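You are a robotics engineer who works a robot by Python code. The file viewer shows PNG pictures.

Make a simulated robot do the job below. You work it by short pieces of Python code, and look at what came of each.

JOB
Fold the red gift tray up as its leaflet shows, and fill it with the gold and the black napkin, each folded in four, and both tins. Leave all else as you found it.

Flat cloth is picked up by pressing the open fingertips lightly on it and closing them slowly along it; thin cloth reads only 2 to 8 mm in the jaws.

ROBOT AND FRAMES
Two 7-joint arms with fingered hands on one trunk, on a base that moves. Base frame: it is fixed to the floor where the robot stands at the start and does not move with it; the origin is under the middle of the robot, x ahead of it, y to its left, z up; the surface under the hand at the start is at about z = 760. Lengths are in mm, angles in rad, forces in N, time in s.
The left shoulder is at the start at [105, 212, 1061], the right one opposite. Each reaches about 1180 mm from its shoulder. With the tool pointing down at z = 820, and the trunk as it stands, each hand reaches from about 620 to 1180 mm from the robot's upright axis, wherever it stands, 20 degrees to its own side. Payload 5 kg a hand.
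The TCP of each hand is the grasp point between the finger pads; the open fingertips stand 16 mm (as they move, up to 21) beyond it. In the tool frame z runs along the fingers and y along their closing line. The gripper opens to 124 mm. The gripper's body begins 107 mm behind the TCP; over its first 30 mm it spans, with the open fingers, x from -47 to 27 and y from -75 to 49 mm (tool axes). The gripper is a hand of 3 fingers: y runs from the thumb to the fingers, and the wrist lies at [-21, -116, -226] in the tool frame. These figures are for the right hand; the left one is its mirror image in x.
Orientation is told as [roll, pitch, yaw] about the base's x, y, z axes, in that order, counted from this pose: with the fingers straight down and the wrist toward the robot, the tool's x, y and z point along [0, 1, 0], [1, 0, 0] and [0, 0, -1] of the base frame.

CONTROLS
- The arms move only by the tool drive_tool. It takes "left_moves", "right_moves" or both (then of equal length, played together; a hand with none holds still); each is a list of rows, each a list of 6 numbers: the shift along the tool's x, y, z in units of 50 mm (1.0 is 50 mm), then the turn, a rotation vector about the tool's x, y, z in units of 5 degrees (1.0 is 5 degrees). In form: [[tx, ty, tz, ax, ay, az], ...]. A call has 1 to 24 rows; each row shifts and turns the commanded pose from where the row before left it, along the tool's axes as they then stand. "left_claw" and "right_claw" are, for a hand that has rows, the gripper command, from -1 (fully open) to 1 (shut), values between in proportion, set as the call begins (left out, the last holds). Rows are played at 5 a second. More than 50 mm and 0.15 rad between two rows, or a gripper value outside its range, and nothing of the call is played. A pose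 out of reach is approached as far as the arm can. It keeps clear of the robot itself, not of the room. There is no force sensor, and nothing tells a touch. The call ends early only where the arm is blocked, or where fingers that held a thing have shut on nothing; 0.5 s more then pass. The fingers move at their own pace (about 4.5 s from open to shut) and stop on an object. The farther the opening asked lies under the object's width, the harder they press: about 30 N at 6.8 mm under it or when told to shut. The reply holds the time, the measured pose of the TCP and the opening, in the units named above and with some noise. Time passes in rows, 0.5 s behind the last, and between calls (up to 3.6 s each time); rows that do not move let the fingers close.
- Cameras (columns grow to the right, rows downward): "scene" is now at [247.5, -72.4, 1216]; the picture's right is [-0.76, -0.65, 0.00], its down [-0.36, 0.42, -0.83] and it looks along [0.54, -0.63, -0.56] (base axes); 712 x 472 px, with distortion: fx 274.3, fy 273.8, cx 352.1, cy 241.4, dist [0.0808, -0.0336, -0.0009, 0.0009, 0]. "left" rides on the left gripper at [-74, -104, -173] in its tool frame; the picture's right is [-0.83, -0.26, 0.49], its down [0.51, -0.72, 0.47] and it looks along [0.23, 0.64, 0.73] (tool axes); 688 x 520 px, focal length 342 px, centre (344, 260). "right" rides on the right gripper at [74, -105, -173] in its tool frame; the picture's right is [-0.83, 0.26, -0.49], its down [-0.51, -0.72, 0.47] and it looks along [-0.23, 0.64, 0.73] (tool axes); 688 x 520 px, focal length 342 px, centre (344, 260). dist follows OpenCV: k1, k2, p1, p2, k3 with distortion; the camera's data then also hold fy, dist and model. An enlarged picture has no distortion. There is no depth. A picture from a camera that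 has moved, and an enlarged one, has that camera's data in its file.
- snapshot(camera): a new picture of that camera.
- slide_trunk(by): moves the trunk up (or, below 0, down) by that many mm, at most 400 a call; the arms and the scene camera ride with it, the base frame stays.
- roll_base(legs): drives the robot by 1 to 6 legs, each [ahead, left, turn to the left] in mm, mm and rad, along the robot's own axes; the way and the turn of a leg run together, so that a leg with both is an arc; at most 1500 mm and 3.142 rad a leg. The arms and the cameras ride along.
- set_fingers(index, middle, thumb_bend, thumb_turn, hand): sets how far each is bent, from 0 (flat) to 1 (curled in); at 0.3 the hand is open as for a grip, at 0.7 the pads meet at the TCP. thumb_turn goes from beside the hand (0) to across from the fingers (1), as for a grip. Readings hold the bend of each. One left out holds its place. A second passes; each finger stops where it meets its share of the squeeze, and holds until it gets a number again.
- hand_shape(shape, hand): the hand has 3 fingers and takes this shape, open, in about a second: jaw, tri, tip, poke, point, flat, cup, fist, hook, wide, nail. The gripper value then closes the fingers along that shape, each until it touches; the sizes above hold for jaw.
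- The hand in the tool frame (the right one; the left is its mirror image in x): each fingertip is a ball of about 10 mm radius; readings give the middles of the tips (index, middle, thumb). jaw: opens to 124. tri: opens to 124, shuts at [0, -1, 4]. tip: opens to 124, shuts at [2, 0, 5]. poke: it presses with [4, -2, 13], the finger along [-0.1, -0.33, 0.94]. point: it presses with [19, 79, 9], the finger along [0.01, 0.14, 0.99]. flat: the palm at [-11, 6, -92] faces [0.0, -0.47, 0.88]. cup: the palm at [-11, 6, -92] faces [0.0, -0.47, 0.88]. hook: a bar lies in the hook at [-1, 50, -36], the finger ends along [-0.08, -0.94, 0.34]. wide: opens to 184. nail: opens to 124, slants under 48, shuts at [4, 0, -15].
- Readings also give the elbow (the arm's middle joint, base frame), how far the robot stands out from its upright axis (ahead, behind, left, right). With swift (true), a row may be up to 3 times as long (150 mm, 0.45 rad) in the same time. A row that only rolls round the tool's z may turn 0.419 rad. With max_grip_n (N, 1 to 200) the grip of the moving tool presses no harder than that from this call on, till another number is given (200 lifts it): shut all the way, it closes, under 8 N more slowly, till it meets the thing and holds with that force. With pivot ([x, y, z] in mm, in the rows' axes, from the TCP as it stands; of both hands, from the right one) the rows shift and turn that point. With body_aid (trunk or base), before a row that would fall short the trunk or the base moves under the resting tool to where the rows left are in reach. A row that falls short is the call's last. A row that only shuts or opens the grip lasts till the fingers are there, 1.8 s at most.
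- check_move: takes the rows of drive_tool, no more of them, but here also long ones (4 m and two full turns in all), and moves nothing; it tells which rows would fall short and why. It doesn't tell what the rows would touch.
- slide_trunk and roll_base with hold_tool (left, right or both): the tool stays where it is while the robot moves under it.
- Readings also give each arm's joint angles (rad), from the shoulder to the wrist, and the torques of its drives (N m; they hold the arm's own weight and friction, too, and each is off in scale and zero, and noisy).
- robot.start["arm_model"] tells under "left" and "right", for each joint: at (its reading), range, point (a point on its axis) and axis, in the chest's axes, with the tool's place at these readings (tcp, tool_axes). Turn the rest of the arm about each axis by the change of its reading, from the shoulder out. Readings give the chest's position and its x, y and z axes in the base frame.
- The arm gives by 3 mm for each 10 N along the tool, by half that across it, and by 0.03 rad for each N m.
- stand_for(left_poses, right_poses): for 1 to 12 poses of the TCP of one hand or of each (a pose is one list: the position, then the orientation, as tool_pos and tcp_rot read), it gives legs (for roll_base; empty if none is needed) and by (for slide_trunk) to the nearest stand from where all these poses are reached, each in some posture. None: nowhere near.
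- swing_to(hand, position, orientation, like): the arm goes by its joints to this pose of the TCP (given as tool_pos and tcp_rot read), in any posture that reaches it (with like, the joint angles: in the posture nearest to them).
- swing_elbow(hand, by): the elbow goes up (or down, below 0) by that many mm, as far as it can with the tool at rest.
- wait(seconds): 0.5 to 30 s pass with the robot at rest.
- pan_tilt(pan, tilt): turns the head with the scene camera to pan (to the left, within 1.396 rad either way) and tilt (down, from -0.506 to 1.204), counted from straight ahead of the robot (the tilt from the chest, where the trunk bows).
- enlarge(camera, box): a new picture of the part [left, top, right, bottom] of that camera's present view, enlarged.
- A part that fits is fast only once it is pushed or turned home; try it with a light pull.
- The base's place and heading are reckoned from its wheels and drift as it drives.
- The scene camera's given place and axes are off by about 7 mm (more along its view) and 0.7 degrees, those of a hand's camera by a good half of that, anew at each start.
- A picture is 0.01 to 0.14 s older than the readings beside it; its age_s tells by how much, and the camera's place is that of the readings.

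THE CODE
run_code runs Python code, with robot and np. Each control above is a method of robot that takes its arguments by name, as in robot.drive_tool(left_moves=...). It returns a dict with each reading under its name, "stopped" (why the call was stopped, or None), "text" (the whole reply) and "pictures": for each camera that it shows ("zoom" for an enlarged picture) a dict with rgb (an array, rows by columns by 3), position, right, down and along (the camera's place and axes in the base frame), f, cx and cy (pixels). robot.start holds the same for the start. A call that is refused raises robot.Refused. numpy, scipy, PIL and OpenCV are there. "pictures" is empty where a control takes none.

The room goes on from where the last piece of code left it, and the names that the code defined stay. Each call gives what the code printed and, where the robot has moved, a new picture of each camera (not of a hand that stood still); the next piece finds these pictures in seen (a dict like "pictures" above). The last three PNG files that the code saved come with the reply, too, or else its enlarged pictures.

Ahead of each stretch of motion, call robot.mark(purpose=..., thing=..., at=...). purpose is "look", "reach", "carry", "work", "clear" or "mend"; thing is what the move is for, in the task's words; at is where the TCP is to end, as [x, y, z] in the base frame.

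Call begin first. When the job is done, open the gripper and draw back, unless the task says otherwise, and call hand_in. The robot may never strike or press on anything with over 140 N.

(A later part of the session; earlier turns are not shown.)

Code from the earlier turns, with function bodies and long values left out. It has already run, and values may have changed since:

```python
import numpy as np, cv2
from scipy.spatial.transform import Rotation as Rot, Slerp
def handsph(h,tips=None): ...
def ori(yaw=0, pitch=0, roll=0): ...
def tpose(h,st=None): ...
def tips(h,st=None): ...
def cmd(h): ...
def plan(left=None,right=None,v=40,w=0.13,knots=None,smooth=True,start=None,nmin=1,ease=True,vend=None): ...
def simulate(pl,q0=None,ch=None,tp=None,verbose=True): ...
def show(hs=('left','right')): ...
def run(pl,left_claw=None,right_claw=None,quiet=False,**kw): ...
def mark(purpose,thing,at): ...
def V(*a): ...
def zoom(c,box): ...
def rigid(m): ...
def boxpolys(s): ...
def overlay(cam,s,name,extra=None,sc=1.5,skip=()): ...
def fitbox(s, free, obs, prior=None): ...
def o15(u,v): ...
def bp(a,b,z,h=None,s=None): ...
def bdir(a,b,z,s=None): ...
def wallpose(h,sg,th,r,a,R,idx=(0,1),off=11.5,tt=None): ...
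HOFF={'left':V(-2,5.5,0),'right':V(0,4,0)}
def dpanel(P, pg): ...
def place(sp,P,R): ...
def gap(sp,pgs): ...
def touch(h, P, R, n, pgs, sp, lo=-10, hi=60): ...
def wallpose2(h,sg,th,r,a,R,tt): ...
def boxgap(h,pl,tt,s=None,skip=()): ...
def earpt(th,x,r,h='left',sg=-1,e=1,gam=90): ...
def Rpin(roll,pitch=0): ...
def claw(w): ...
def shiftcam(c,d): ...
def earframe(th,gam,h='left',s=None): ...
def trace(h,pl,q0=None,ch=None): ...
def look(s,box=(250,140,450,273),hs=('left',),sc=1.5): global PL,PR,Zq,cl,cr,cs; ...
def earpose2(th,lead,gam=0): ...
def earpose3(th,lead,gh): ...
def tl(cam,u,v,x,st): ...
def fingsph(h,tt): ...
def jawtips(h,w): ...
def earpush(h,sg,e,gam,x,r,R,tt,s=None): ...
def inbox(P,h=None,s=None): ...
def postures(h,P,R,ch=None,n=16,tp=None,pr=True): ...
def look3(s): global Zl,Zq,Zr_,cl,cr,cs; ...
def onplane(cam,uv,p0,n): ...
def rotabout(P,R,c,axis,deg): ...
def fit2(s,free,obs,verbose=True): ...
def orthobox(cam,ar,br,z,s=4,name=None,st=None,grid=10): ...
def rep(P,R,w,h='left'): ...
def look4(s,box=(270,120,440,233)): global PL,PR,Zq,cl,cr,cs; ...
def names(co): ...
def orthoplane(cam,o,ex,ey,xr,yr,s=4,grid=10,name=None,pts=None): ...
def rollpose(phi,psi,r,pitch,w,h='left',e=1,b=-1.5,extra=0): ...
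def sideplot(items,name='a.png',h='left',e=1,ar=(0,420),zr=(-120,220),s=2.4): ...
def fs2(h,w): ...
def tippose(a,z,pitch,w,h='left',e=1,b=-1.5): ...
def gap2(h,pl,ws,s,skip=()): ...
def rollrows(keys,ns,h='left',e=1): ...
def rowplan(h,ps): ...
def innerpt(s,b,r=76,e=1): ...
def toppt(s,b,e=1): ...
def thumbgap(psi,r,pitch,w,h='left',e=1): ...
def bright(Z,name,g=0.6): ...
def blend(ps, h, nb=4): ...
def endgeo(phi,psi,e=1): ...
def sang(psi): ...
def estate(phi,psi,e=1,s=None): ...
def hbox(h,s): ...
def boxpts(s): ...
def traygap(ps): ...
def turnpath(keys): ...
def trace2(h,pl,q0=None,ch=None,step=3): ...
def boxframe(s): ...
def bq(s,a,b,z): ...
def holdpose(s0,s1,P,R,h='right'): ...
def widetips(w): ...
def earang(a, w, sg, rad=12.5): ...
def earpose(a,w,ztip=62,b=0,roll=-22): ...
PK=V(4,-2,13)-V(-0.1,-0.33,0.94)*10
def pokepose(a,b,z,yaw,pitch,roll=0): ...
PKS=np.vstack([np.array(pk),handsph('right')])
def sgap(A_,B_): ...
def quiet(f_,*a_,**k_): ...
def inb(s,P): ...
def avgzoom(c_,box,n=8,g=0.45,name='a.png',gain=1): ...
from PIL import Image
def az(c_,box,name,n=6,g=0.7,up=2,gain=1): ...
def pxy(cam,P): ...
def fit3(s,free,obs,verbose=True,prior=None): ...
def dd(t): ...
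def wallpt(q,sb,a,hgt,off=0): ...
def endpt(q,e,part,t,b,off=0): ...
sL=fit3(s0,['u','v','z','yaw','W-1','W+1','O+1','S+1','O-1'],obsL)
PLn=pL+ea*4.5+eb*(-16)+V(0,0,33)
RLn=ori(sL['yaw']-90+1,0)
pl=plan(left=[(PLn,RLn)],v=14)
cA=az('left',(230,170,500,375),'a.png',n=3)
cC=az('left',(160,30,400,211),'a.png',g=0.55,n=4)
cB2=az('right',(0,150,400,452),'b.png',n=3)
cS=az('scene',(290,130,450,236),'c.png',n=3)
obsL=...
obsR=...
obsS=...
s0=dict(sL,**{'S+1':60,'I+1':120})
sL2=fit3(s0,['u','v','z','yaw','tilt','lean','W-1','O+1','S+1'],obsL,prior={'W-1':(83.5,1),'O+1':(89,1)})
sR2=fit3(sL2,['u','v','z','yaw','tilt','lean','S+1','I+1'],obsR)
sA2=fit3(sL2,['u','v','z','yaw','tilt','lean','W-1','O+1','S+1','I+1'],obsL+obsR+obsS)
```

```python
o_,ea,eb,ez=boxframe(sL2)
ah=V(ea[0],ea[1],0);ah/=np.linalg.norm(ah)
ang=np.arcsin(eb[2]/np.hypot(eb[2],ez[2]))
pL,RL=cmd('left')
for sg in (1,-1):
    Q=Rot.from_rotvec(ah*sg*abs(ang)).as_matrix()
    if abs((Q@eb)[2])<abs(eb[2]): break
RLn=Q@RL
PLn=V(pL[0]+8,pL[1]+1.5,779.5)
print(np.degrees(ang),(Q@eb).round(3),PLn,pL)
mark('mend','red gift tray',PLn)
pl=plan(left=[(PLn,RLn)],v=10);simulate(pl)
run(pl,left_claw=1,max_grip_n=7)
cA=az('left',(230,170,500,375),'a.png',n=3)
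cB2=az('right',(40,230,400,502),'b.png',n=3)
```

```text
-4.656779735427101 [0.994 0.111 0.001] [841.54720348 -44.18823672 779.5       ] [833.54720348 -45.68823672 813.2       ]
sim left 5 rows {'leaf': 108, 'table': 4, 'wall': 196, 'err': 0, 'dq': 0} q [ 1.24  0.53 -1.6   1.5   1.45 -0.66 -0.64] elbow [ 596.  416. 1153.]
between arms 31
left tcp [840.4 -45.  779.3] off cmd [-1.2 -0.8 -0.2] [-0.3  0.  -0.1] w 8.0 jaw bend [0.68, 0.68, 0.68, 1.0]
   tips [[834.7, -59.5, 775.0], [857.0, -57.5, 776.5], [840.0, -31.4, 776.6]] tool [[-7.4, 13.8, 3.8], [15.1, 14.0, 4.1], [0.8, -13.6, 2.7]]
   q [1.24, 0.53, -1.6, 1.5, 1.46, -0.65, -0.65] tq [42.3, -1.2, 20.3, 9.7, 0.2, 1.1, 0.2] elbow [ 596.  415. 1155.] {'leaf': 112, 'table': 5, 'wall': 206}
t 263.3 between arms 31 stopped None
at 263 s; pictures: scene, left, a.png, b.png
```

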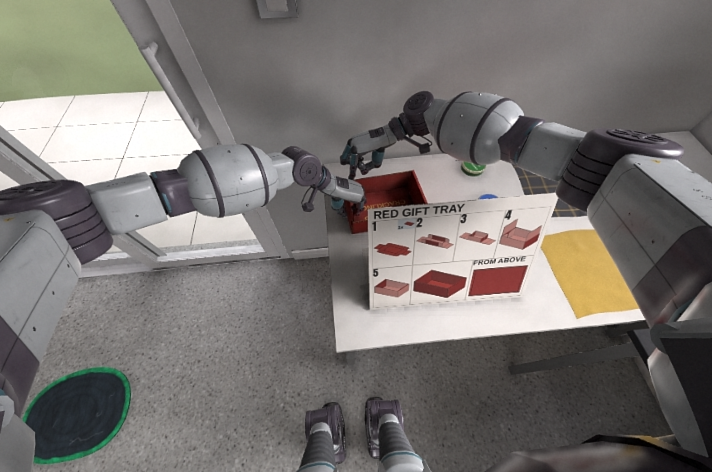

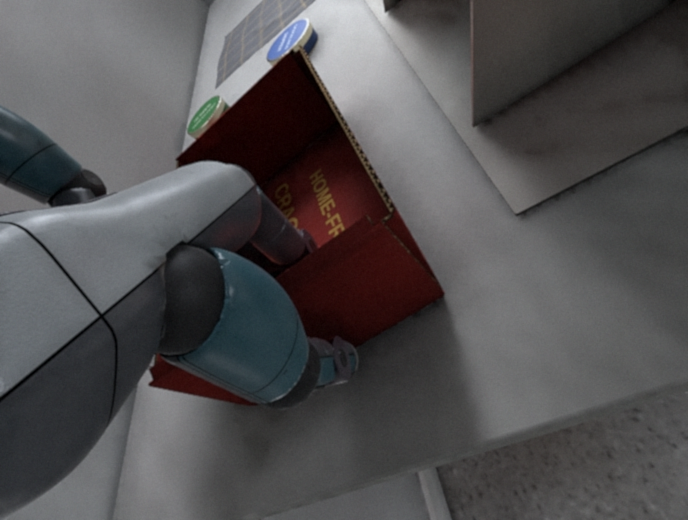

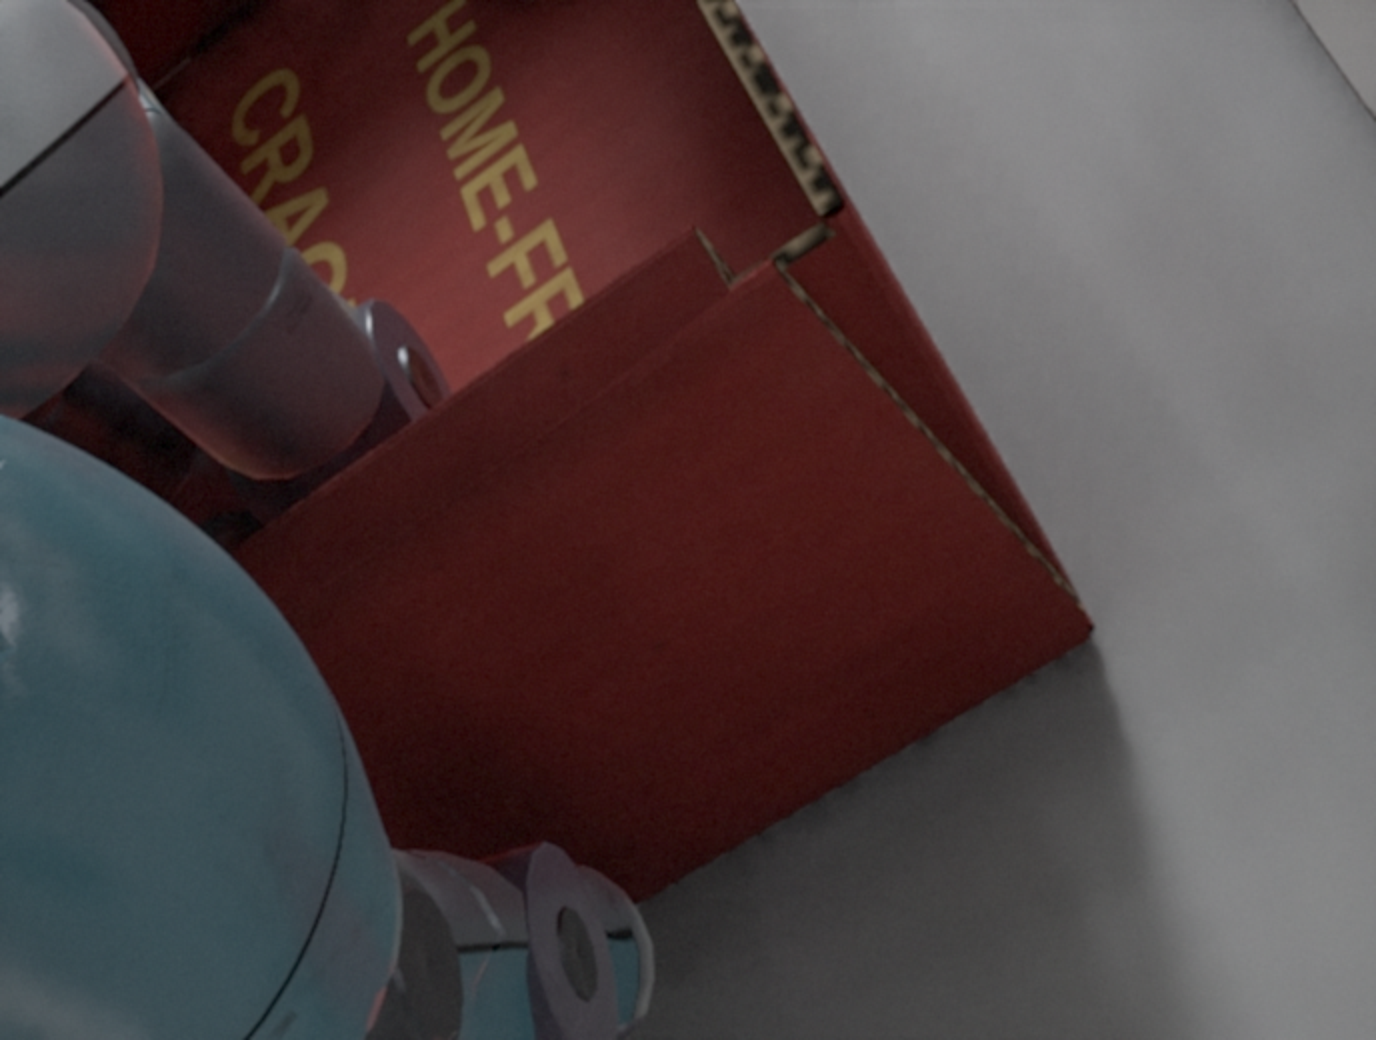

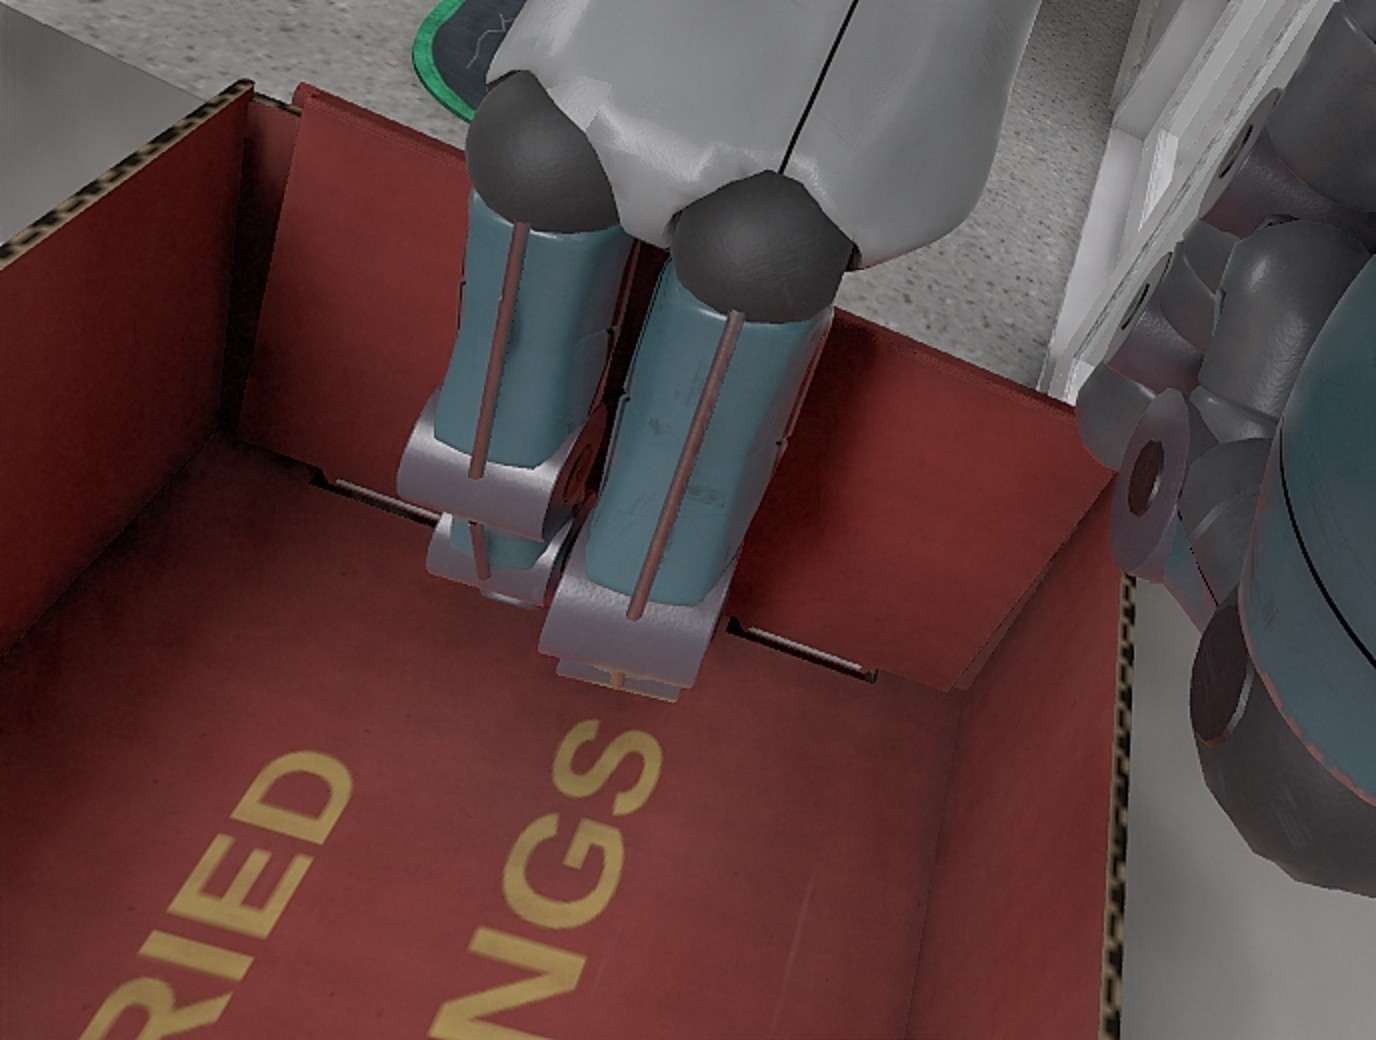

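```python
from PIL import ImageDraw
def ov(cam,name,s=None,sph=(),pts=(),keys=None):
    I=Image.fromarray(cam['img']).copy();D=ImageDraw.Draw(I)
    if s is not None:
        for k,pg in boxpolys(s).items():
            if keys and not any(k.startswith(x_) for x_ in keys): continue
            P_=pxy(cam,np.array(pg)[:,:3]);D.line([tuple(p_) for p_ in P_]+[tuple(P_[0])],fill=(0,255,255),width=1)
    for c_,r in sph:
        d=c_-cam['position'];n=d/np.linalg.norm(d);e1=np.cross(n,V(0,0,1));e1/=np.linalg.norm(e1);e2=np.cross(n,e1)
        P_=pxy(cam,np.array([c_+r*(np.cos(t)*e1+np.sin(t)*e2) for t in np.linspace(0,2*np.pi,40)]));D.line([tuple(p_) for p_ in P_],fill=(255,255,0),width=1)
    for p_ in pts:
        x_,y_=pxy(cam,p_)[0];D.ellipse([x_-4,y_-4,x_+4,y_+4],outline=(0,255,0))
    I.save(name)
obsR=[(cB2,(247,81),lambda q:wallpt(q,-1,115.5,78)),
(cB2,(305,102),lambda q:endpt(q,1,'I',0,-74.5,1.25)),
(cB2,(238,438),lambda q:endpt(q,1,'I',76,-71,1.25)),
(cB2,(948,691),lambda q:endpt(q,1,'I',76,71,1.25)),
(cB2,(309,483),lambda q:bq(q,109.8,-56,1.25)),
(cB2,(876,684),lambda q:bq(q,109.8,56,1.25)),
(cB2,(726,631),lambda q:bq(q,109.8,25,1.25))]
sR3=fit3(dict(sR2,tilt=0,lean=0,z=761),['u','v','z','yaw','S+1','I+1'],obsR)
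tp=tips('right')[0]-HOFF['right']
print(inb(sR3,tp).round(1), (cmd('right')[0]+cmd('right')[1]@PK-HOFF['right']-tp).round(1))
cT=az('right',(290,290,410,381),'a.png',n=3,g=0.6)
ov(cT,'a.png',sR3,[(tp,10)],keys=('S+1','I+1','W+1'))
ov(cB2,'b.png',sR3,[(tp,10)],keys=('S+1','I+1','W+1','W-1','slot'))
```

```text
{'u': 861.3, 'v': -169.7, 'z': 762.9, 'yaw': 6.6, 'S+1': 79.2, 'I+1': 101.6} [[0.2, -0.1], [-0.1, 0.4], [-0.8, -0.7], [0.2, 0.0], [0.5, 0.2], [-0.7, -0.2], [0.6, 0.3]]
[ 96.8  60.7 103.7] [2.2 0.2 1.5]
at 263 s; pictures: a.png, b.png
```

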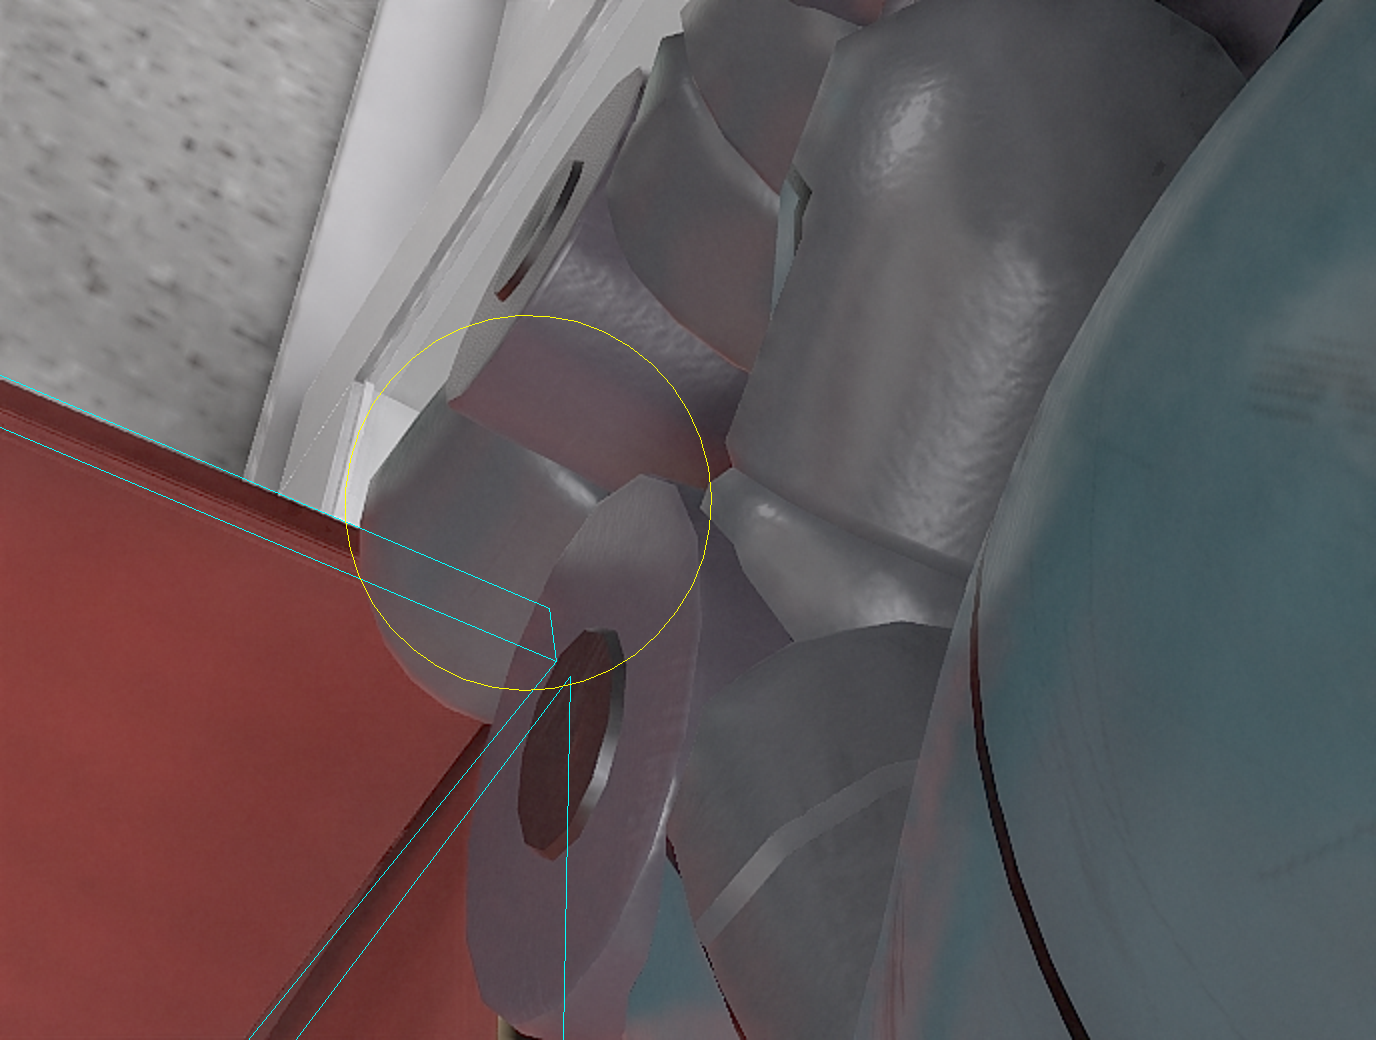

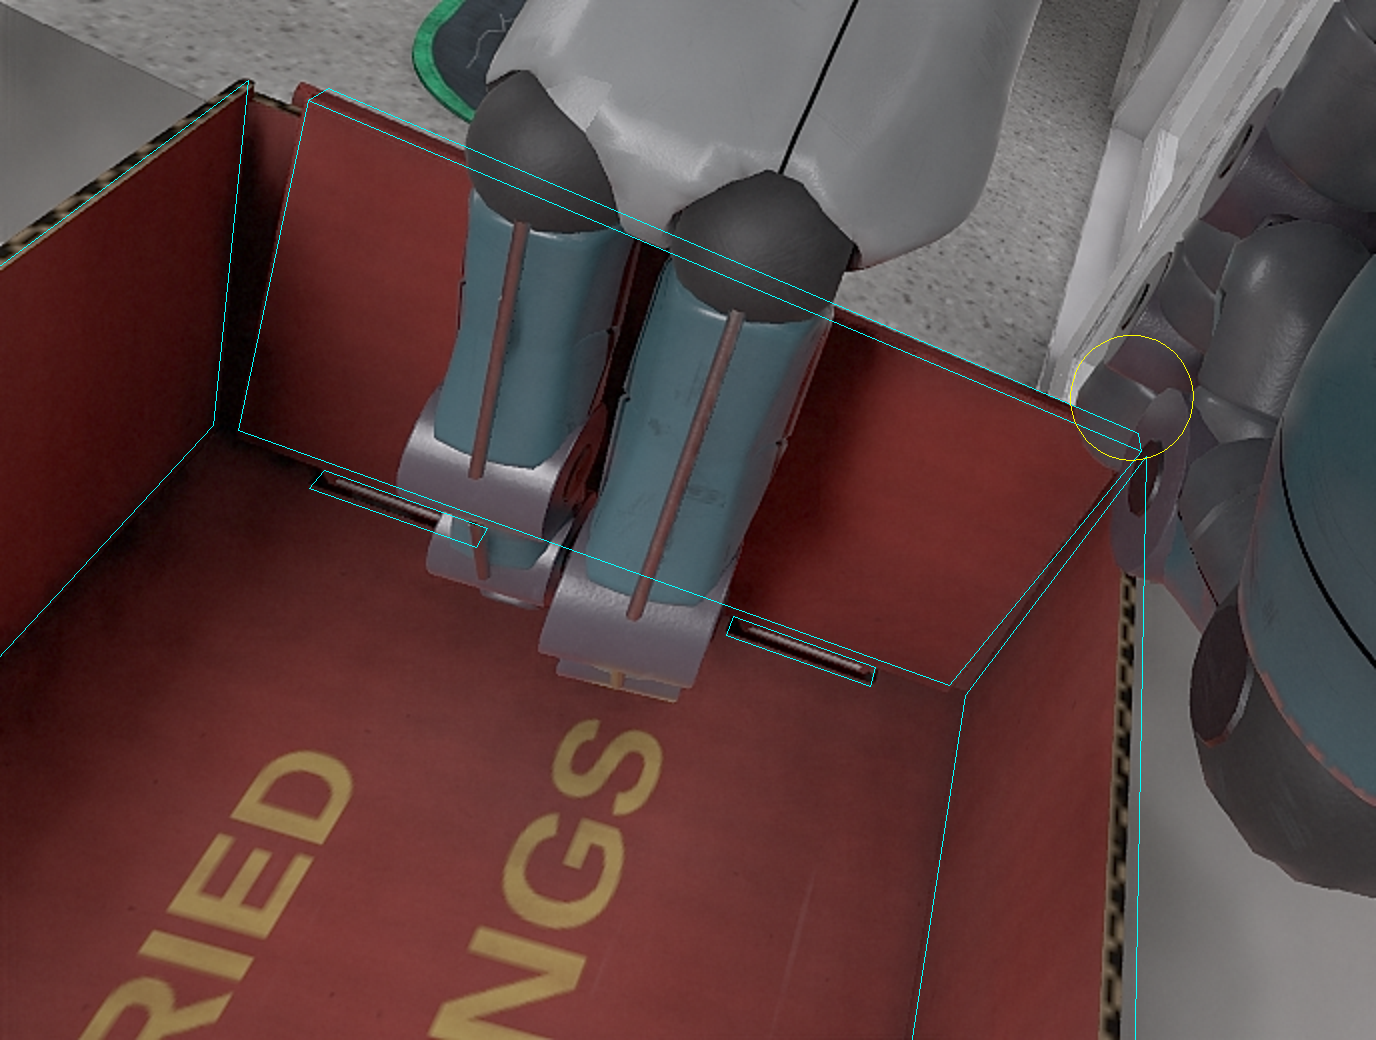

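```python
def pk(s,a,b,z,R):  # est. ball centre in box frame -> commanded TCP (includes the steady tracking offset)
    return bq(s,a,b,z)+HOFF['right']-R@PK+V(2.2,0.3,1.5)
Rp=ori(96,21,5)
P1=pk(sR3,110.0,50,99,Rp);P2=pk(sR3,110.2,50,93,Rp);P3=pk(sR3,111.4,50,83.5,Rp)
p0,R0_=cmd('right')
mark('work','inner wall of the tray',P3)
rows=[((p0+P1)/2+V(0,0,2),R0_@Rot.from_rotvec(0.5*Rot.from_matrix(R0_.T@Rp).as_rotvec()).as_matrix()),(P1,Rp),((P1+P2)/2,Rp),(P2,Rp)]+[(P2+(P3-P2)*t,Rp) for t in (0.33,0.66,1)]
pl=rowplan('right',rows);simulate(pl)
print(sgap(place(np.array(handsph('left')),*cmd('left')),place(np.array(PKS),P3,Rp)))
run(pl)
cT=az('right',(230,290,410,426),'a.png',n=3,g=0.6)
tp=tips('right')[0]-HOFF['right'];print(inb(sR3,tp).round(1))
ov(cT,'a.png',None,[(tp,10)])
cA=az('left',(330,180,450,271),'b.png',n=3)
```

```text
sim right 7 rows {'leaf': 39, 'table': 80, 'wall': 70, 'err': 0, 'dq': 0} q [ 1.27  0.55 -1.49  1.11  2.38 -1.04 -1.54] elbow [ 598. -437. 1173.]
between arms 21
15.129979260481946
right tcp [905.5 -51.3 856.8] off cmd [-0.3 -0.4  3.5] [ 0.4 -0.1 -0. ] w 0.0 poke bend [0.71, 0.93, 1.0, 1.0]
   tips [[899.1, -49.3, 854.2], [925.6, -73.6, 906.9], [903.6, -75.1, 901.4]] tool [[6.0, 1.4, 3.9], [-13.3, -3.8, -56.7], [8.2, -5.7, -49.6]]
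   q [1.27, 0.55, -1.49, 1.11, 2.39, -1.04, -1.55] tq [34.6, 6.3, 11.8, -3.0, 0.1, 0.5, 0.6] elbow [ 598. -439. 1174.] {'leaf': 40, 'table': 83, 'wall': 78}
t 265.1 between arms 21 stopped None
[111.4  50.9  88.3]
at 265 s; pictures: scene, right, a.png, b.png
```

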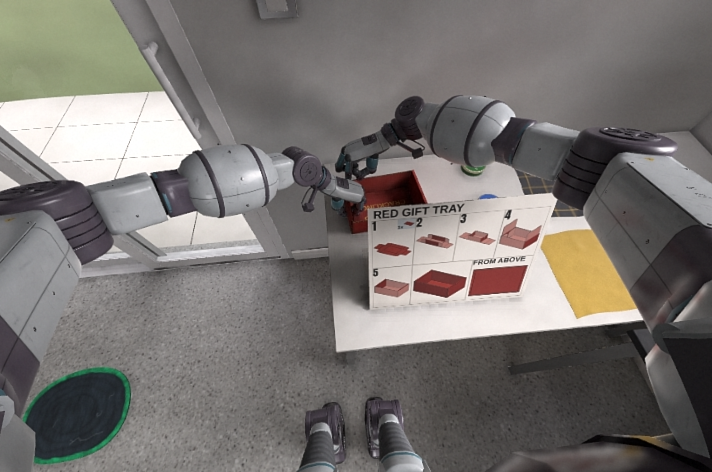

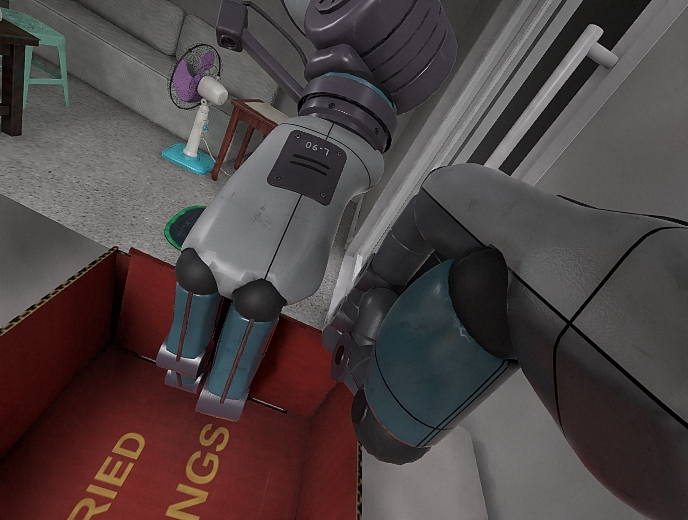

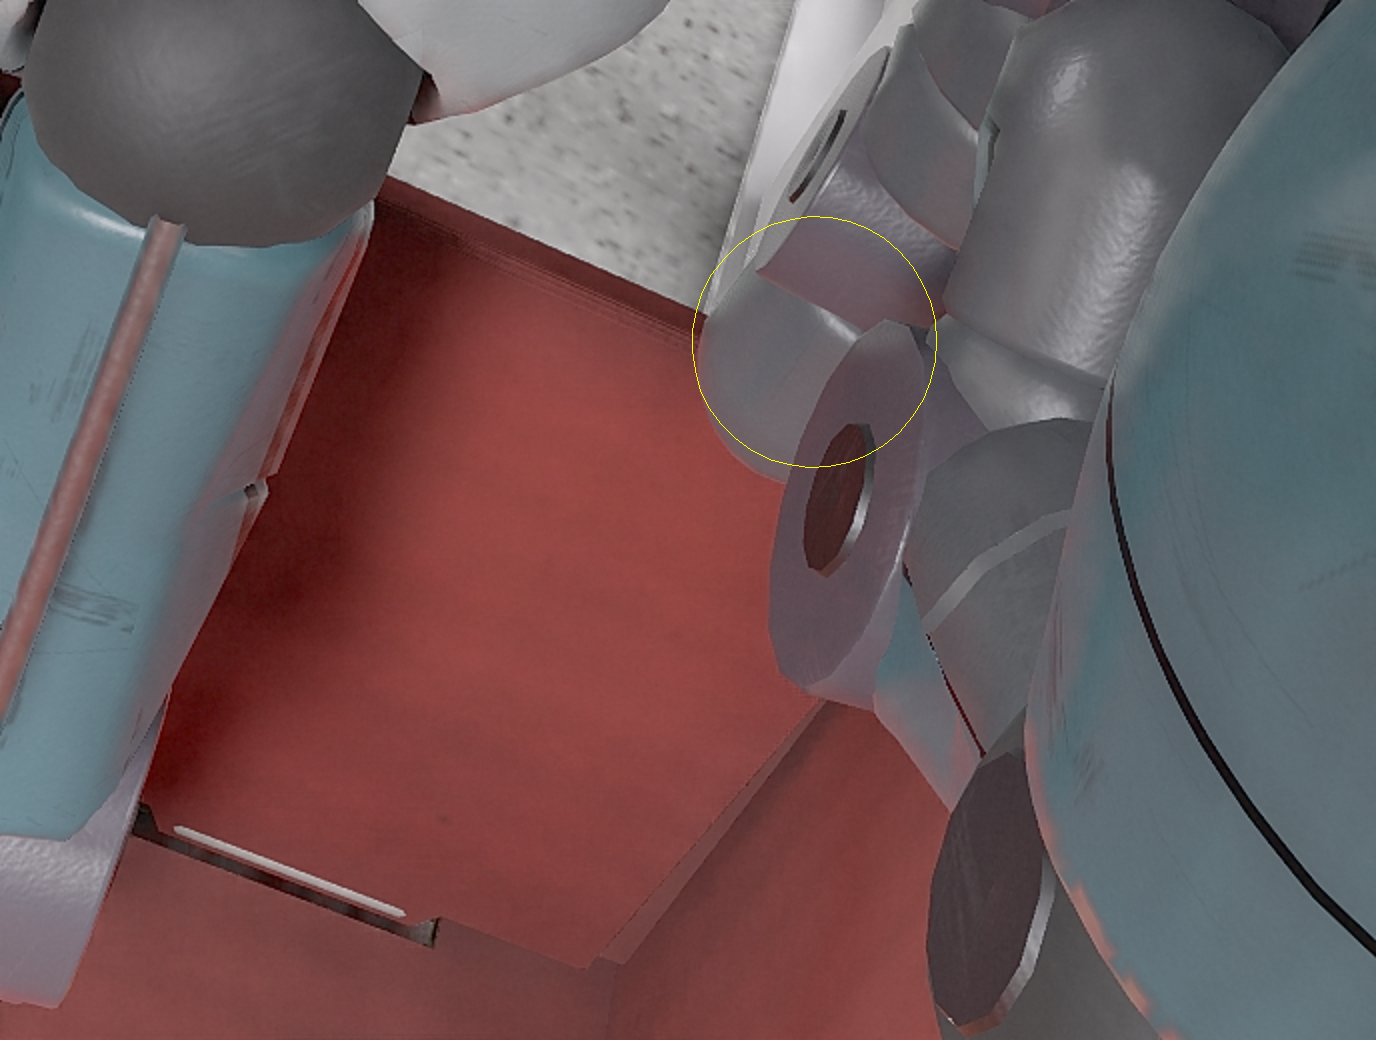

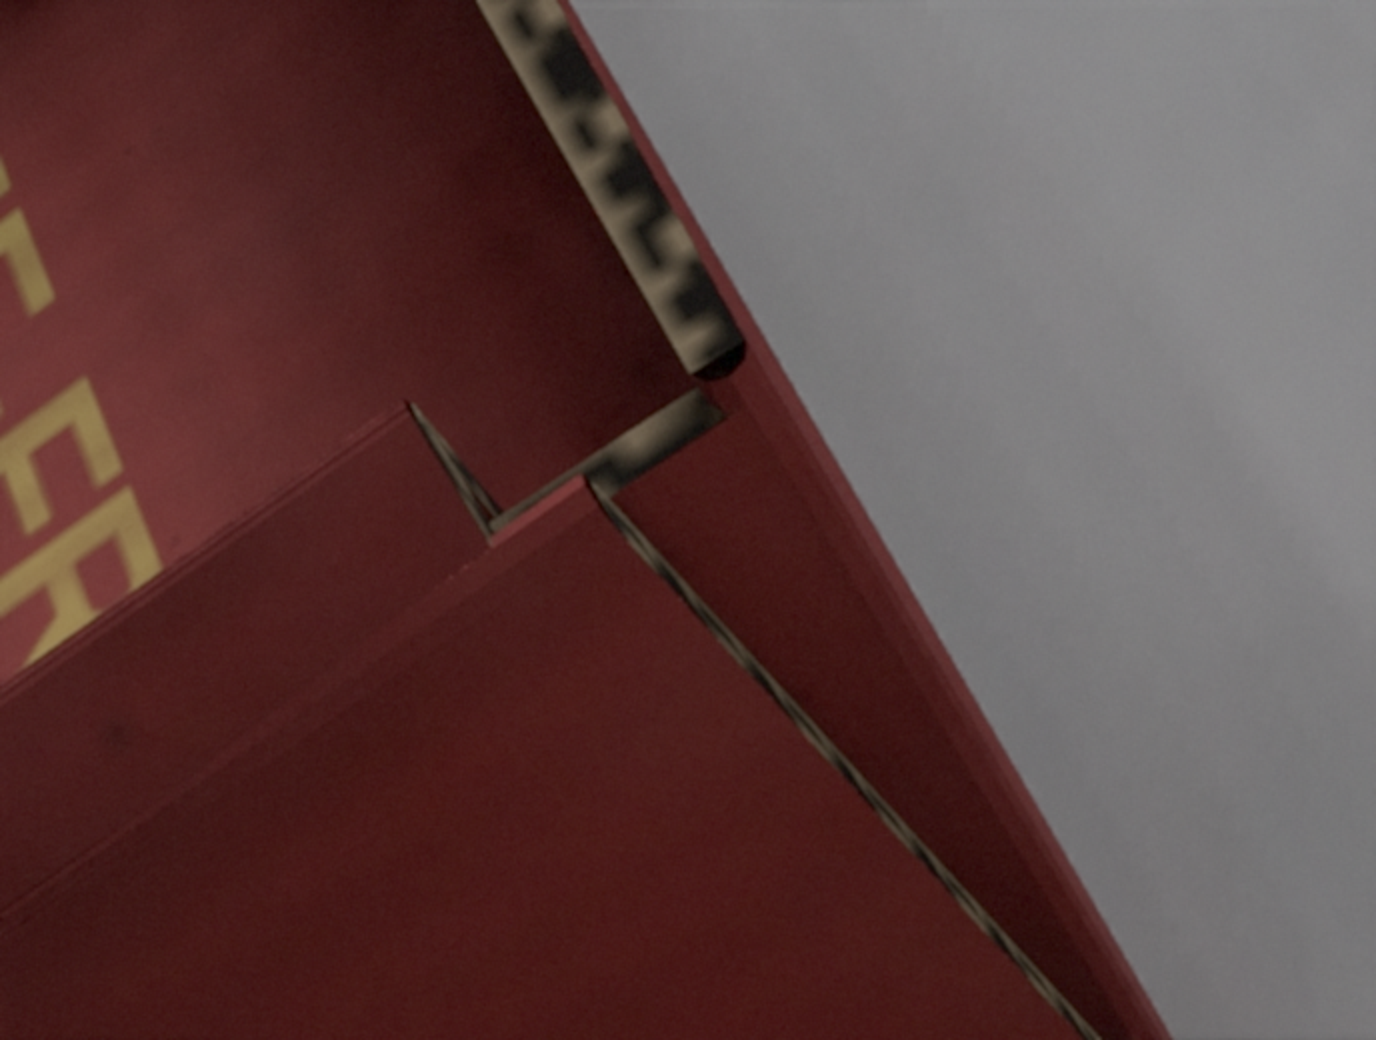

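```python
cB2=az('right',(60,230,380,472),'a.png',n=4,g=0.6)
cS=az('scene',(320,150,400,203),'b.png',n=4)
ov(cS,'b.png',None,[(tips('right')[0]-HOFF['right'],10)])
print(pxy(cB2,np.array([wallpt(sR3,-1,115.5,78),endpt(sR3,1,'I',0,-74.5,1.25),endpt(sR3,1,'I',76,-71,1.25),endpt(sR3,1,'I',76,71,1.25),bq(sR3,109.8,-56,1.25),bq(sR3,109.8,56,1.25),bq(sR3,109.8,25,1.25)])).round(0))
```

```text
[[ 246.   76.]
 [ 312.  106.]
 [ 235.  487.]
 [1063.  803.]
 [ 323.  546.]
 [ 974.  792.]
 [ 807.  729.]]
at 265 s; pictures: a.png, b.png
```

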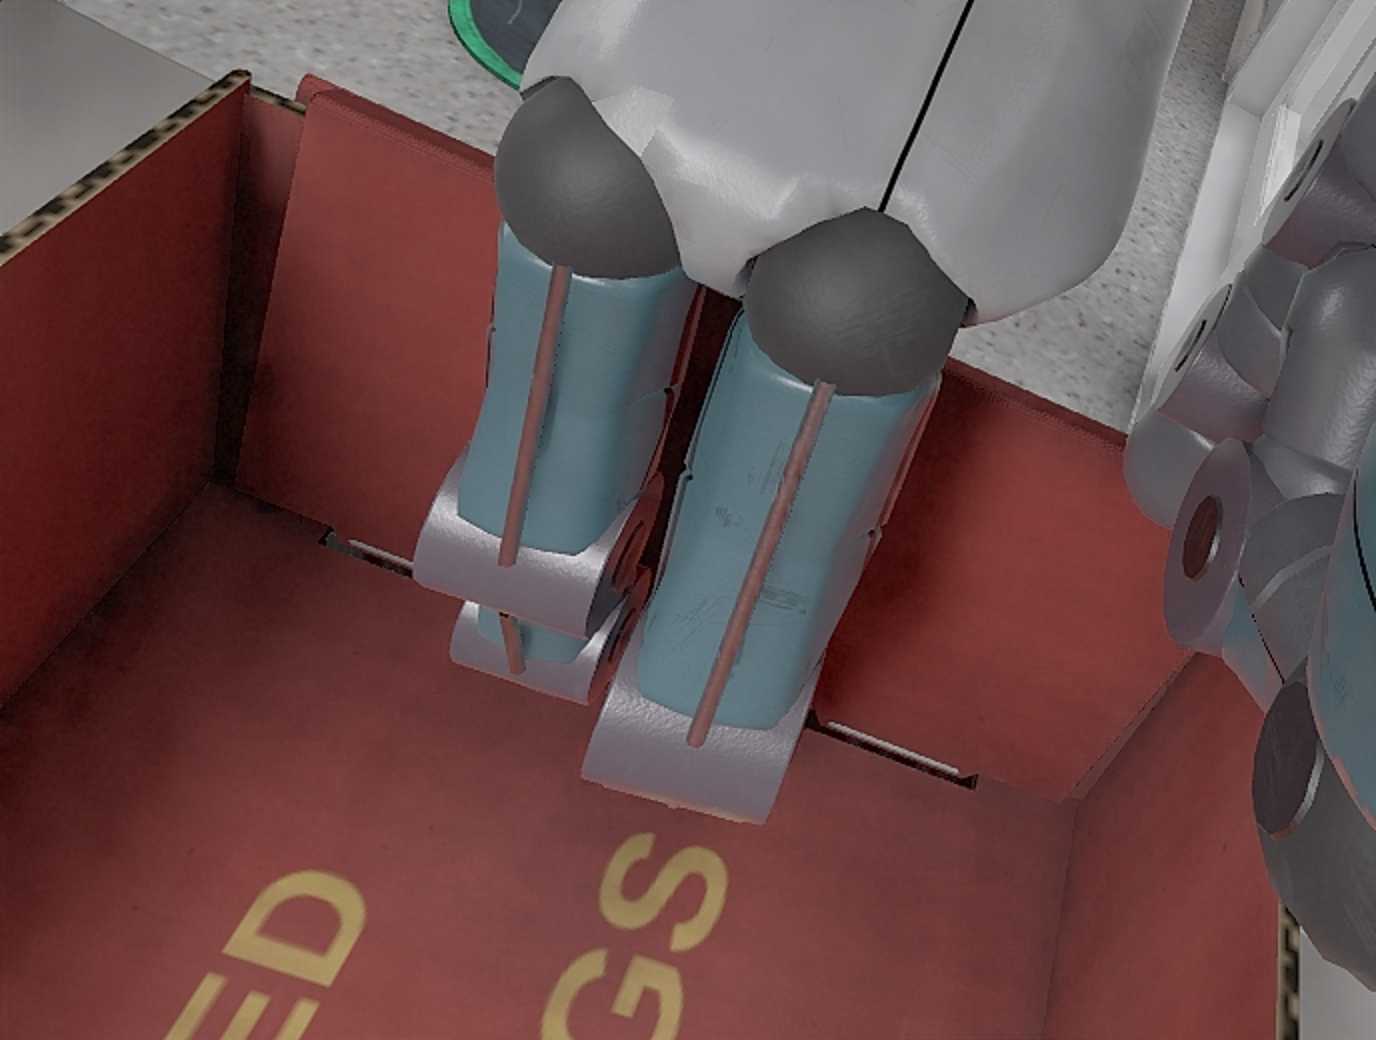

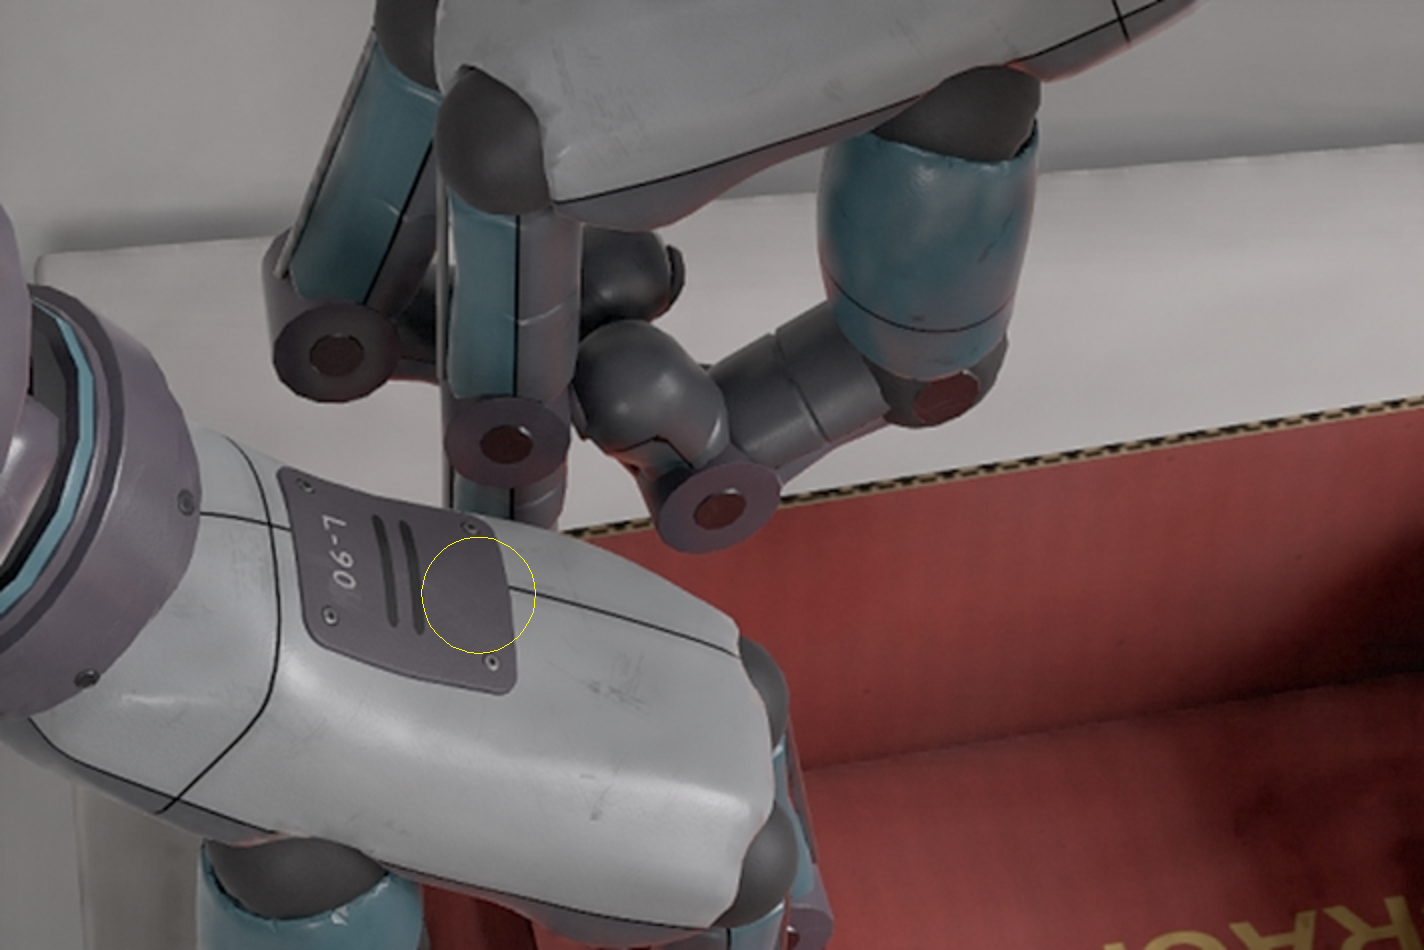

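```python
def tabpic(name='a.png'):
    global cT
    cT=az('right',(230,290,410,426),name,n=3,g=0.6)
    tp=tips('right')[0]-HOFF['right'];print('tip',inb(sR3,tp).round(1),'F~',round((tpose('right')[0][2]-cmd('right')[0][2]+1.5)/0.28))
mark('work','inner wall of the tray',pk(sR3,115.3,50,81,Rp))
run(rowplan('left',[cmd('left')]),left_claw=1,max_grip_n=3)
rows=[(pk(sR3,a_,50,z_,Rp),Rp) for a_,z_ in ((111,90),(113.5,92.5),(114,89),(114.7,85),(115.3,81))]
run(rowplan('right',rows))
tabpic();cA=az('left',(330,180,450,271),'b.png',n=3)
```

```text
left tcp [839.8 -45.4 778.7] off cmd [-1.8 -1.3 -0.8] [-0.3  0.  -0.1] w 8.0 jaw bend [0.68, 0.68, 0.68, 1.0]
   tips [[833.2, -60.1, 773.1], [856.2, -57.7, 774.9], [838.3, -32.3, 775.6]] tool [[-8.4, 13.9, 5.0], [14.8, 13.8, 5.1], [-0.4, -13.2, 3.0]]
   q [1.24, 0.53, -1.6, 1.5, 1.46, -0.65, -0.65] tq [41.4, -1.0, 19.6, 11.4, 0.4, 0.8, 0.3] elbow [ 596.  415. 1154.] {'leaf': 111, 'table': 3, 'wall': 206}
t 265.8 between arms 22 stopped None
right tcp [905.2 -47.5 855.9] off cmd [-0.1 -0.4  5.1] [ 0.5 -0.1 -0. ] w 0.0 poke bend [0.7, 0.93, 1.0, 1.0]
   tips [[900.2, -44.0, 853.0], [925.3, -69.9, 905.9], [903.3, -71.3, 900.5]] tool [[4.4, 2.5, 4.5], [-13.3, -3.8, -56.7], [8.2, -5.7, -49.6]]
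   q [1.26, 0.55, -1.48, 1.11, 2.38, -1.04, -1.54] tq [31.1, 6.6, 10.8, -2.4, -0.4, 0.1, 0.6] elbow [ 598. -437. 1172.] {'leaf': 38, 'table': 81, 'wall': 78}
t 267.3 between arms 23 stopped None
tip [116.4  52.6  87.2] F~ 24
at 267 s; pictures: scene, right, a.png, b.png
```

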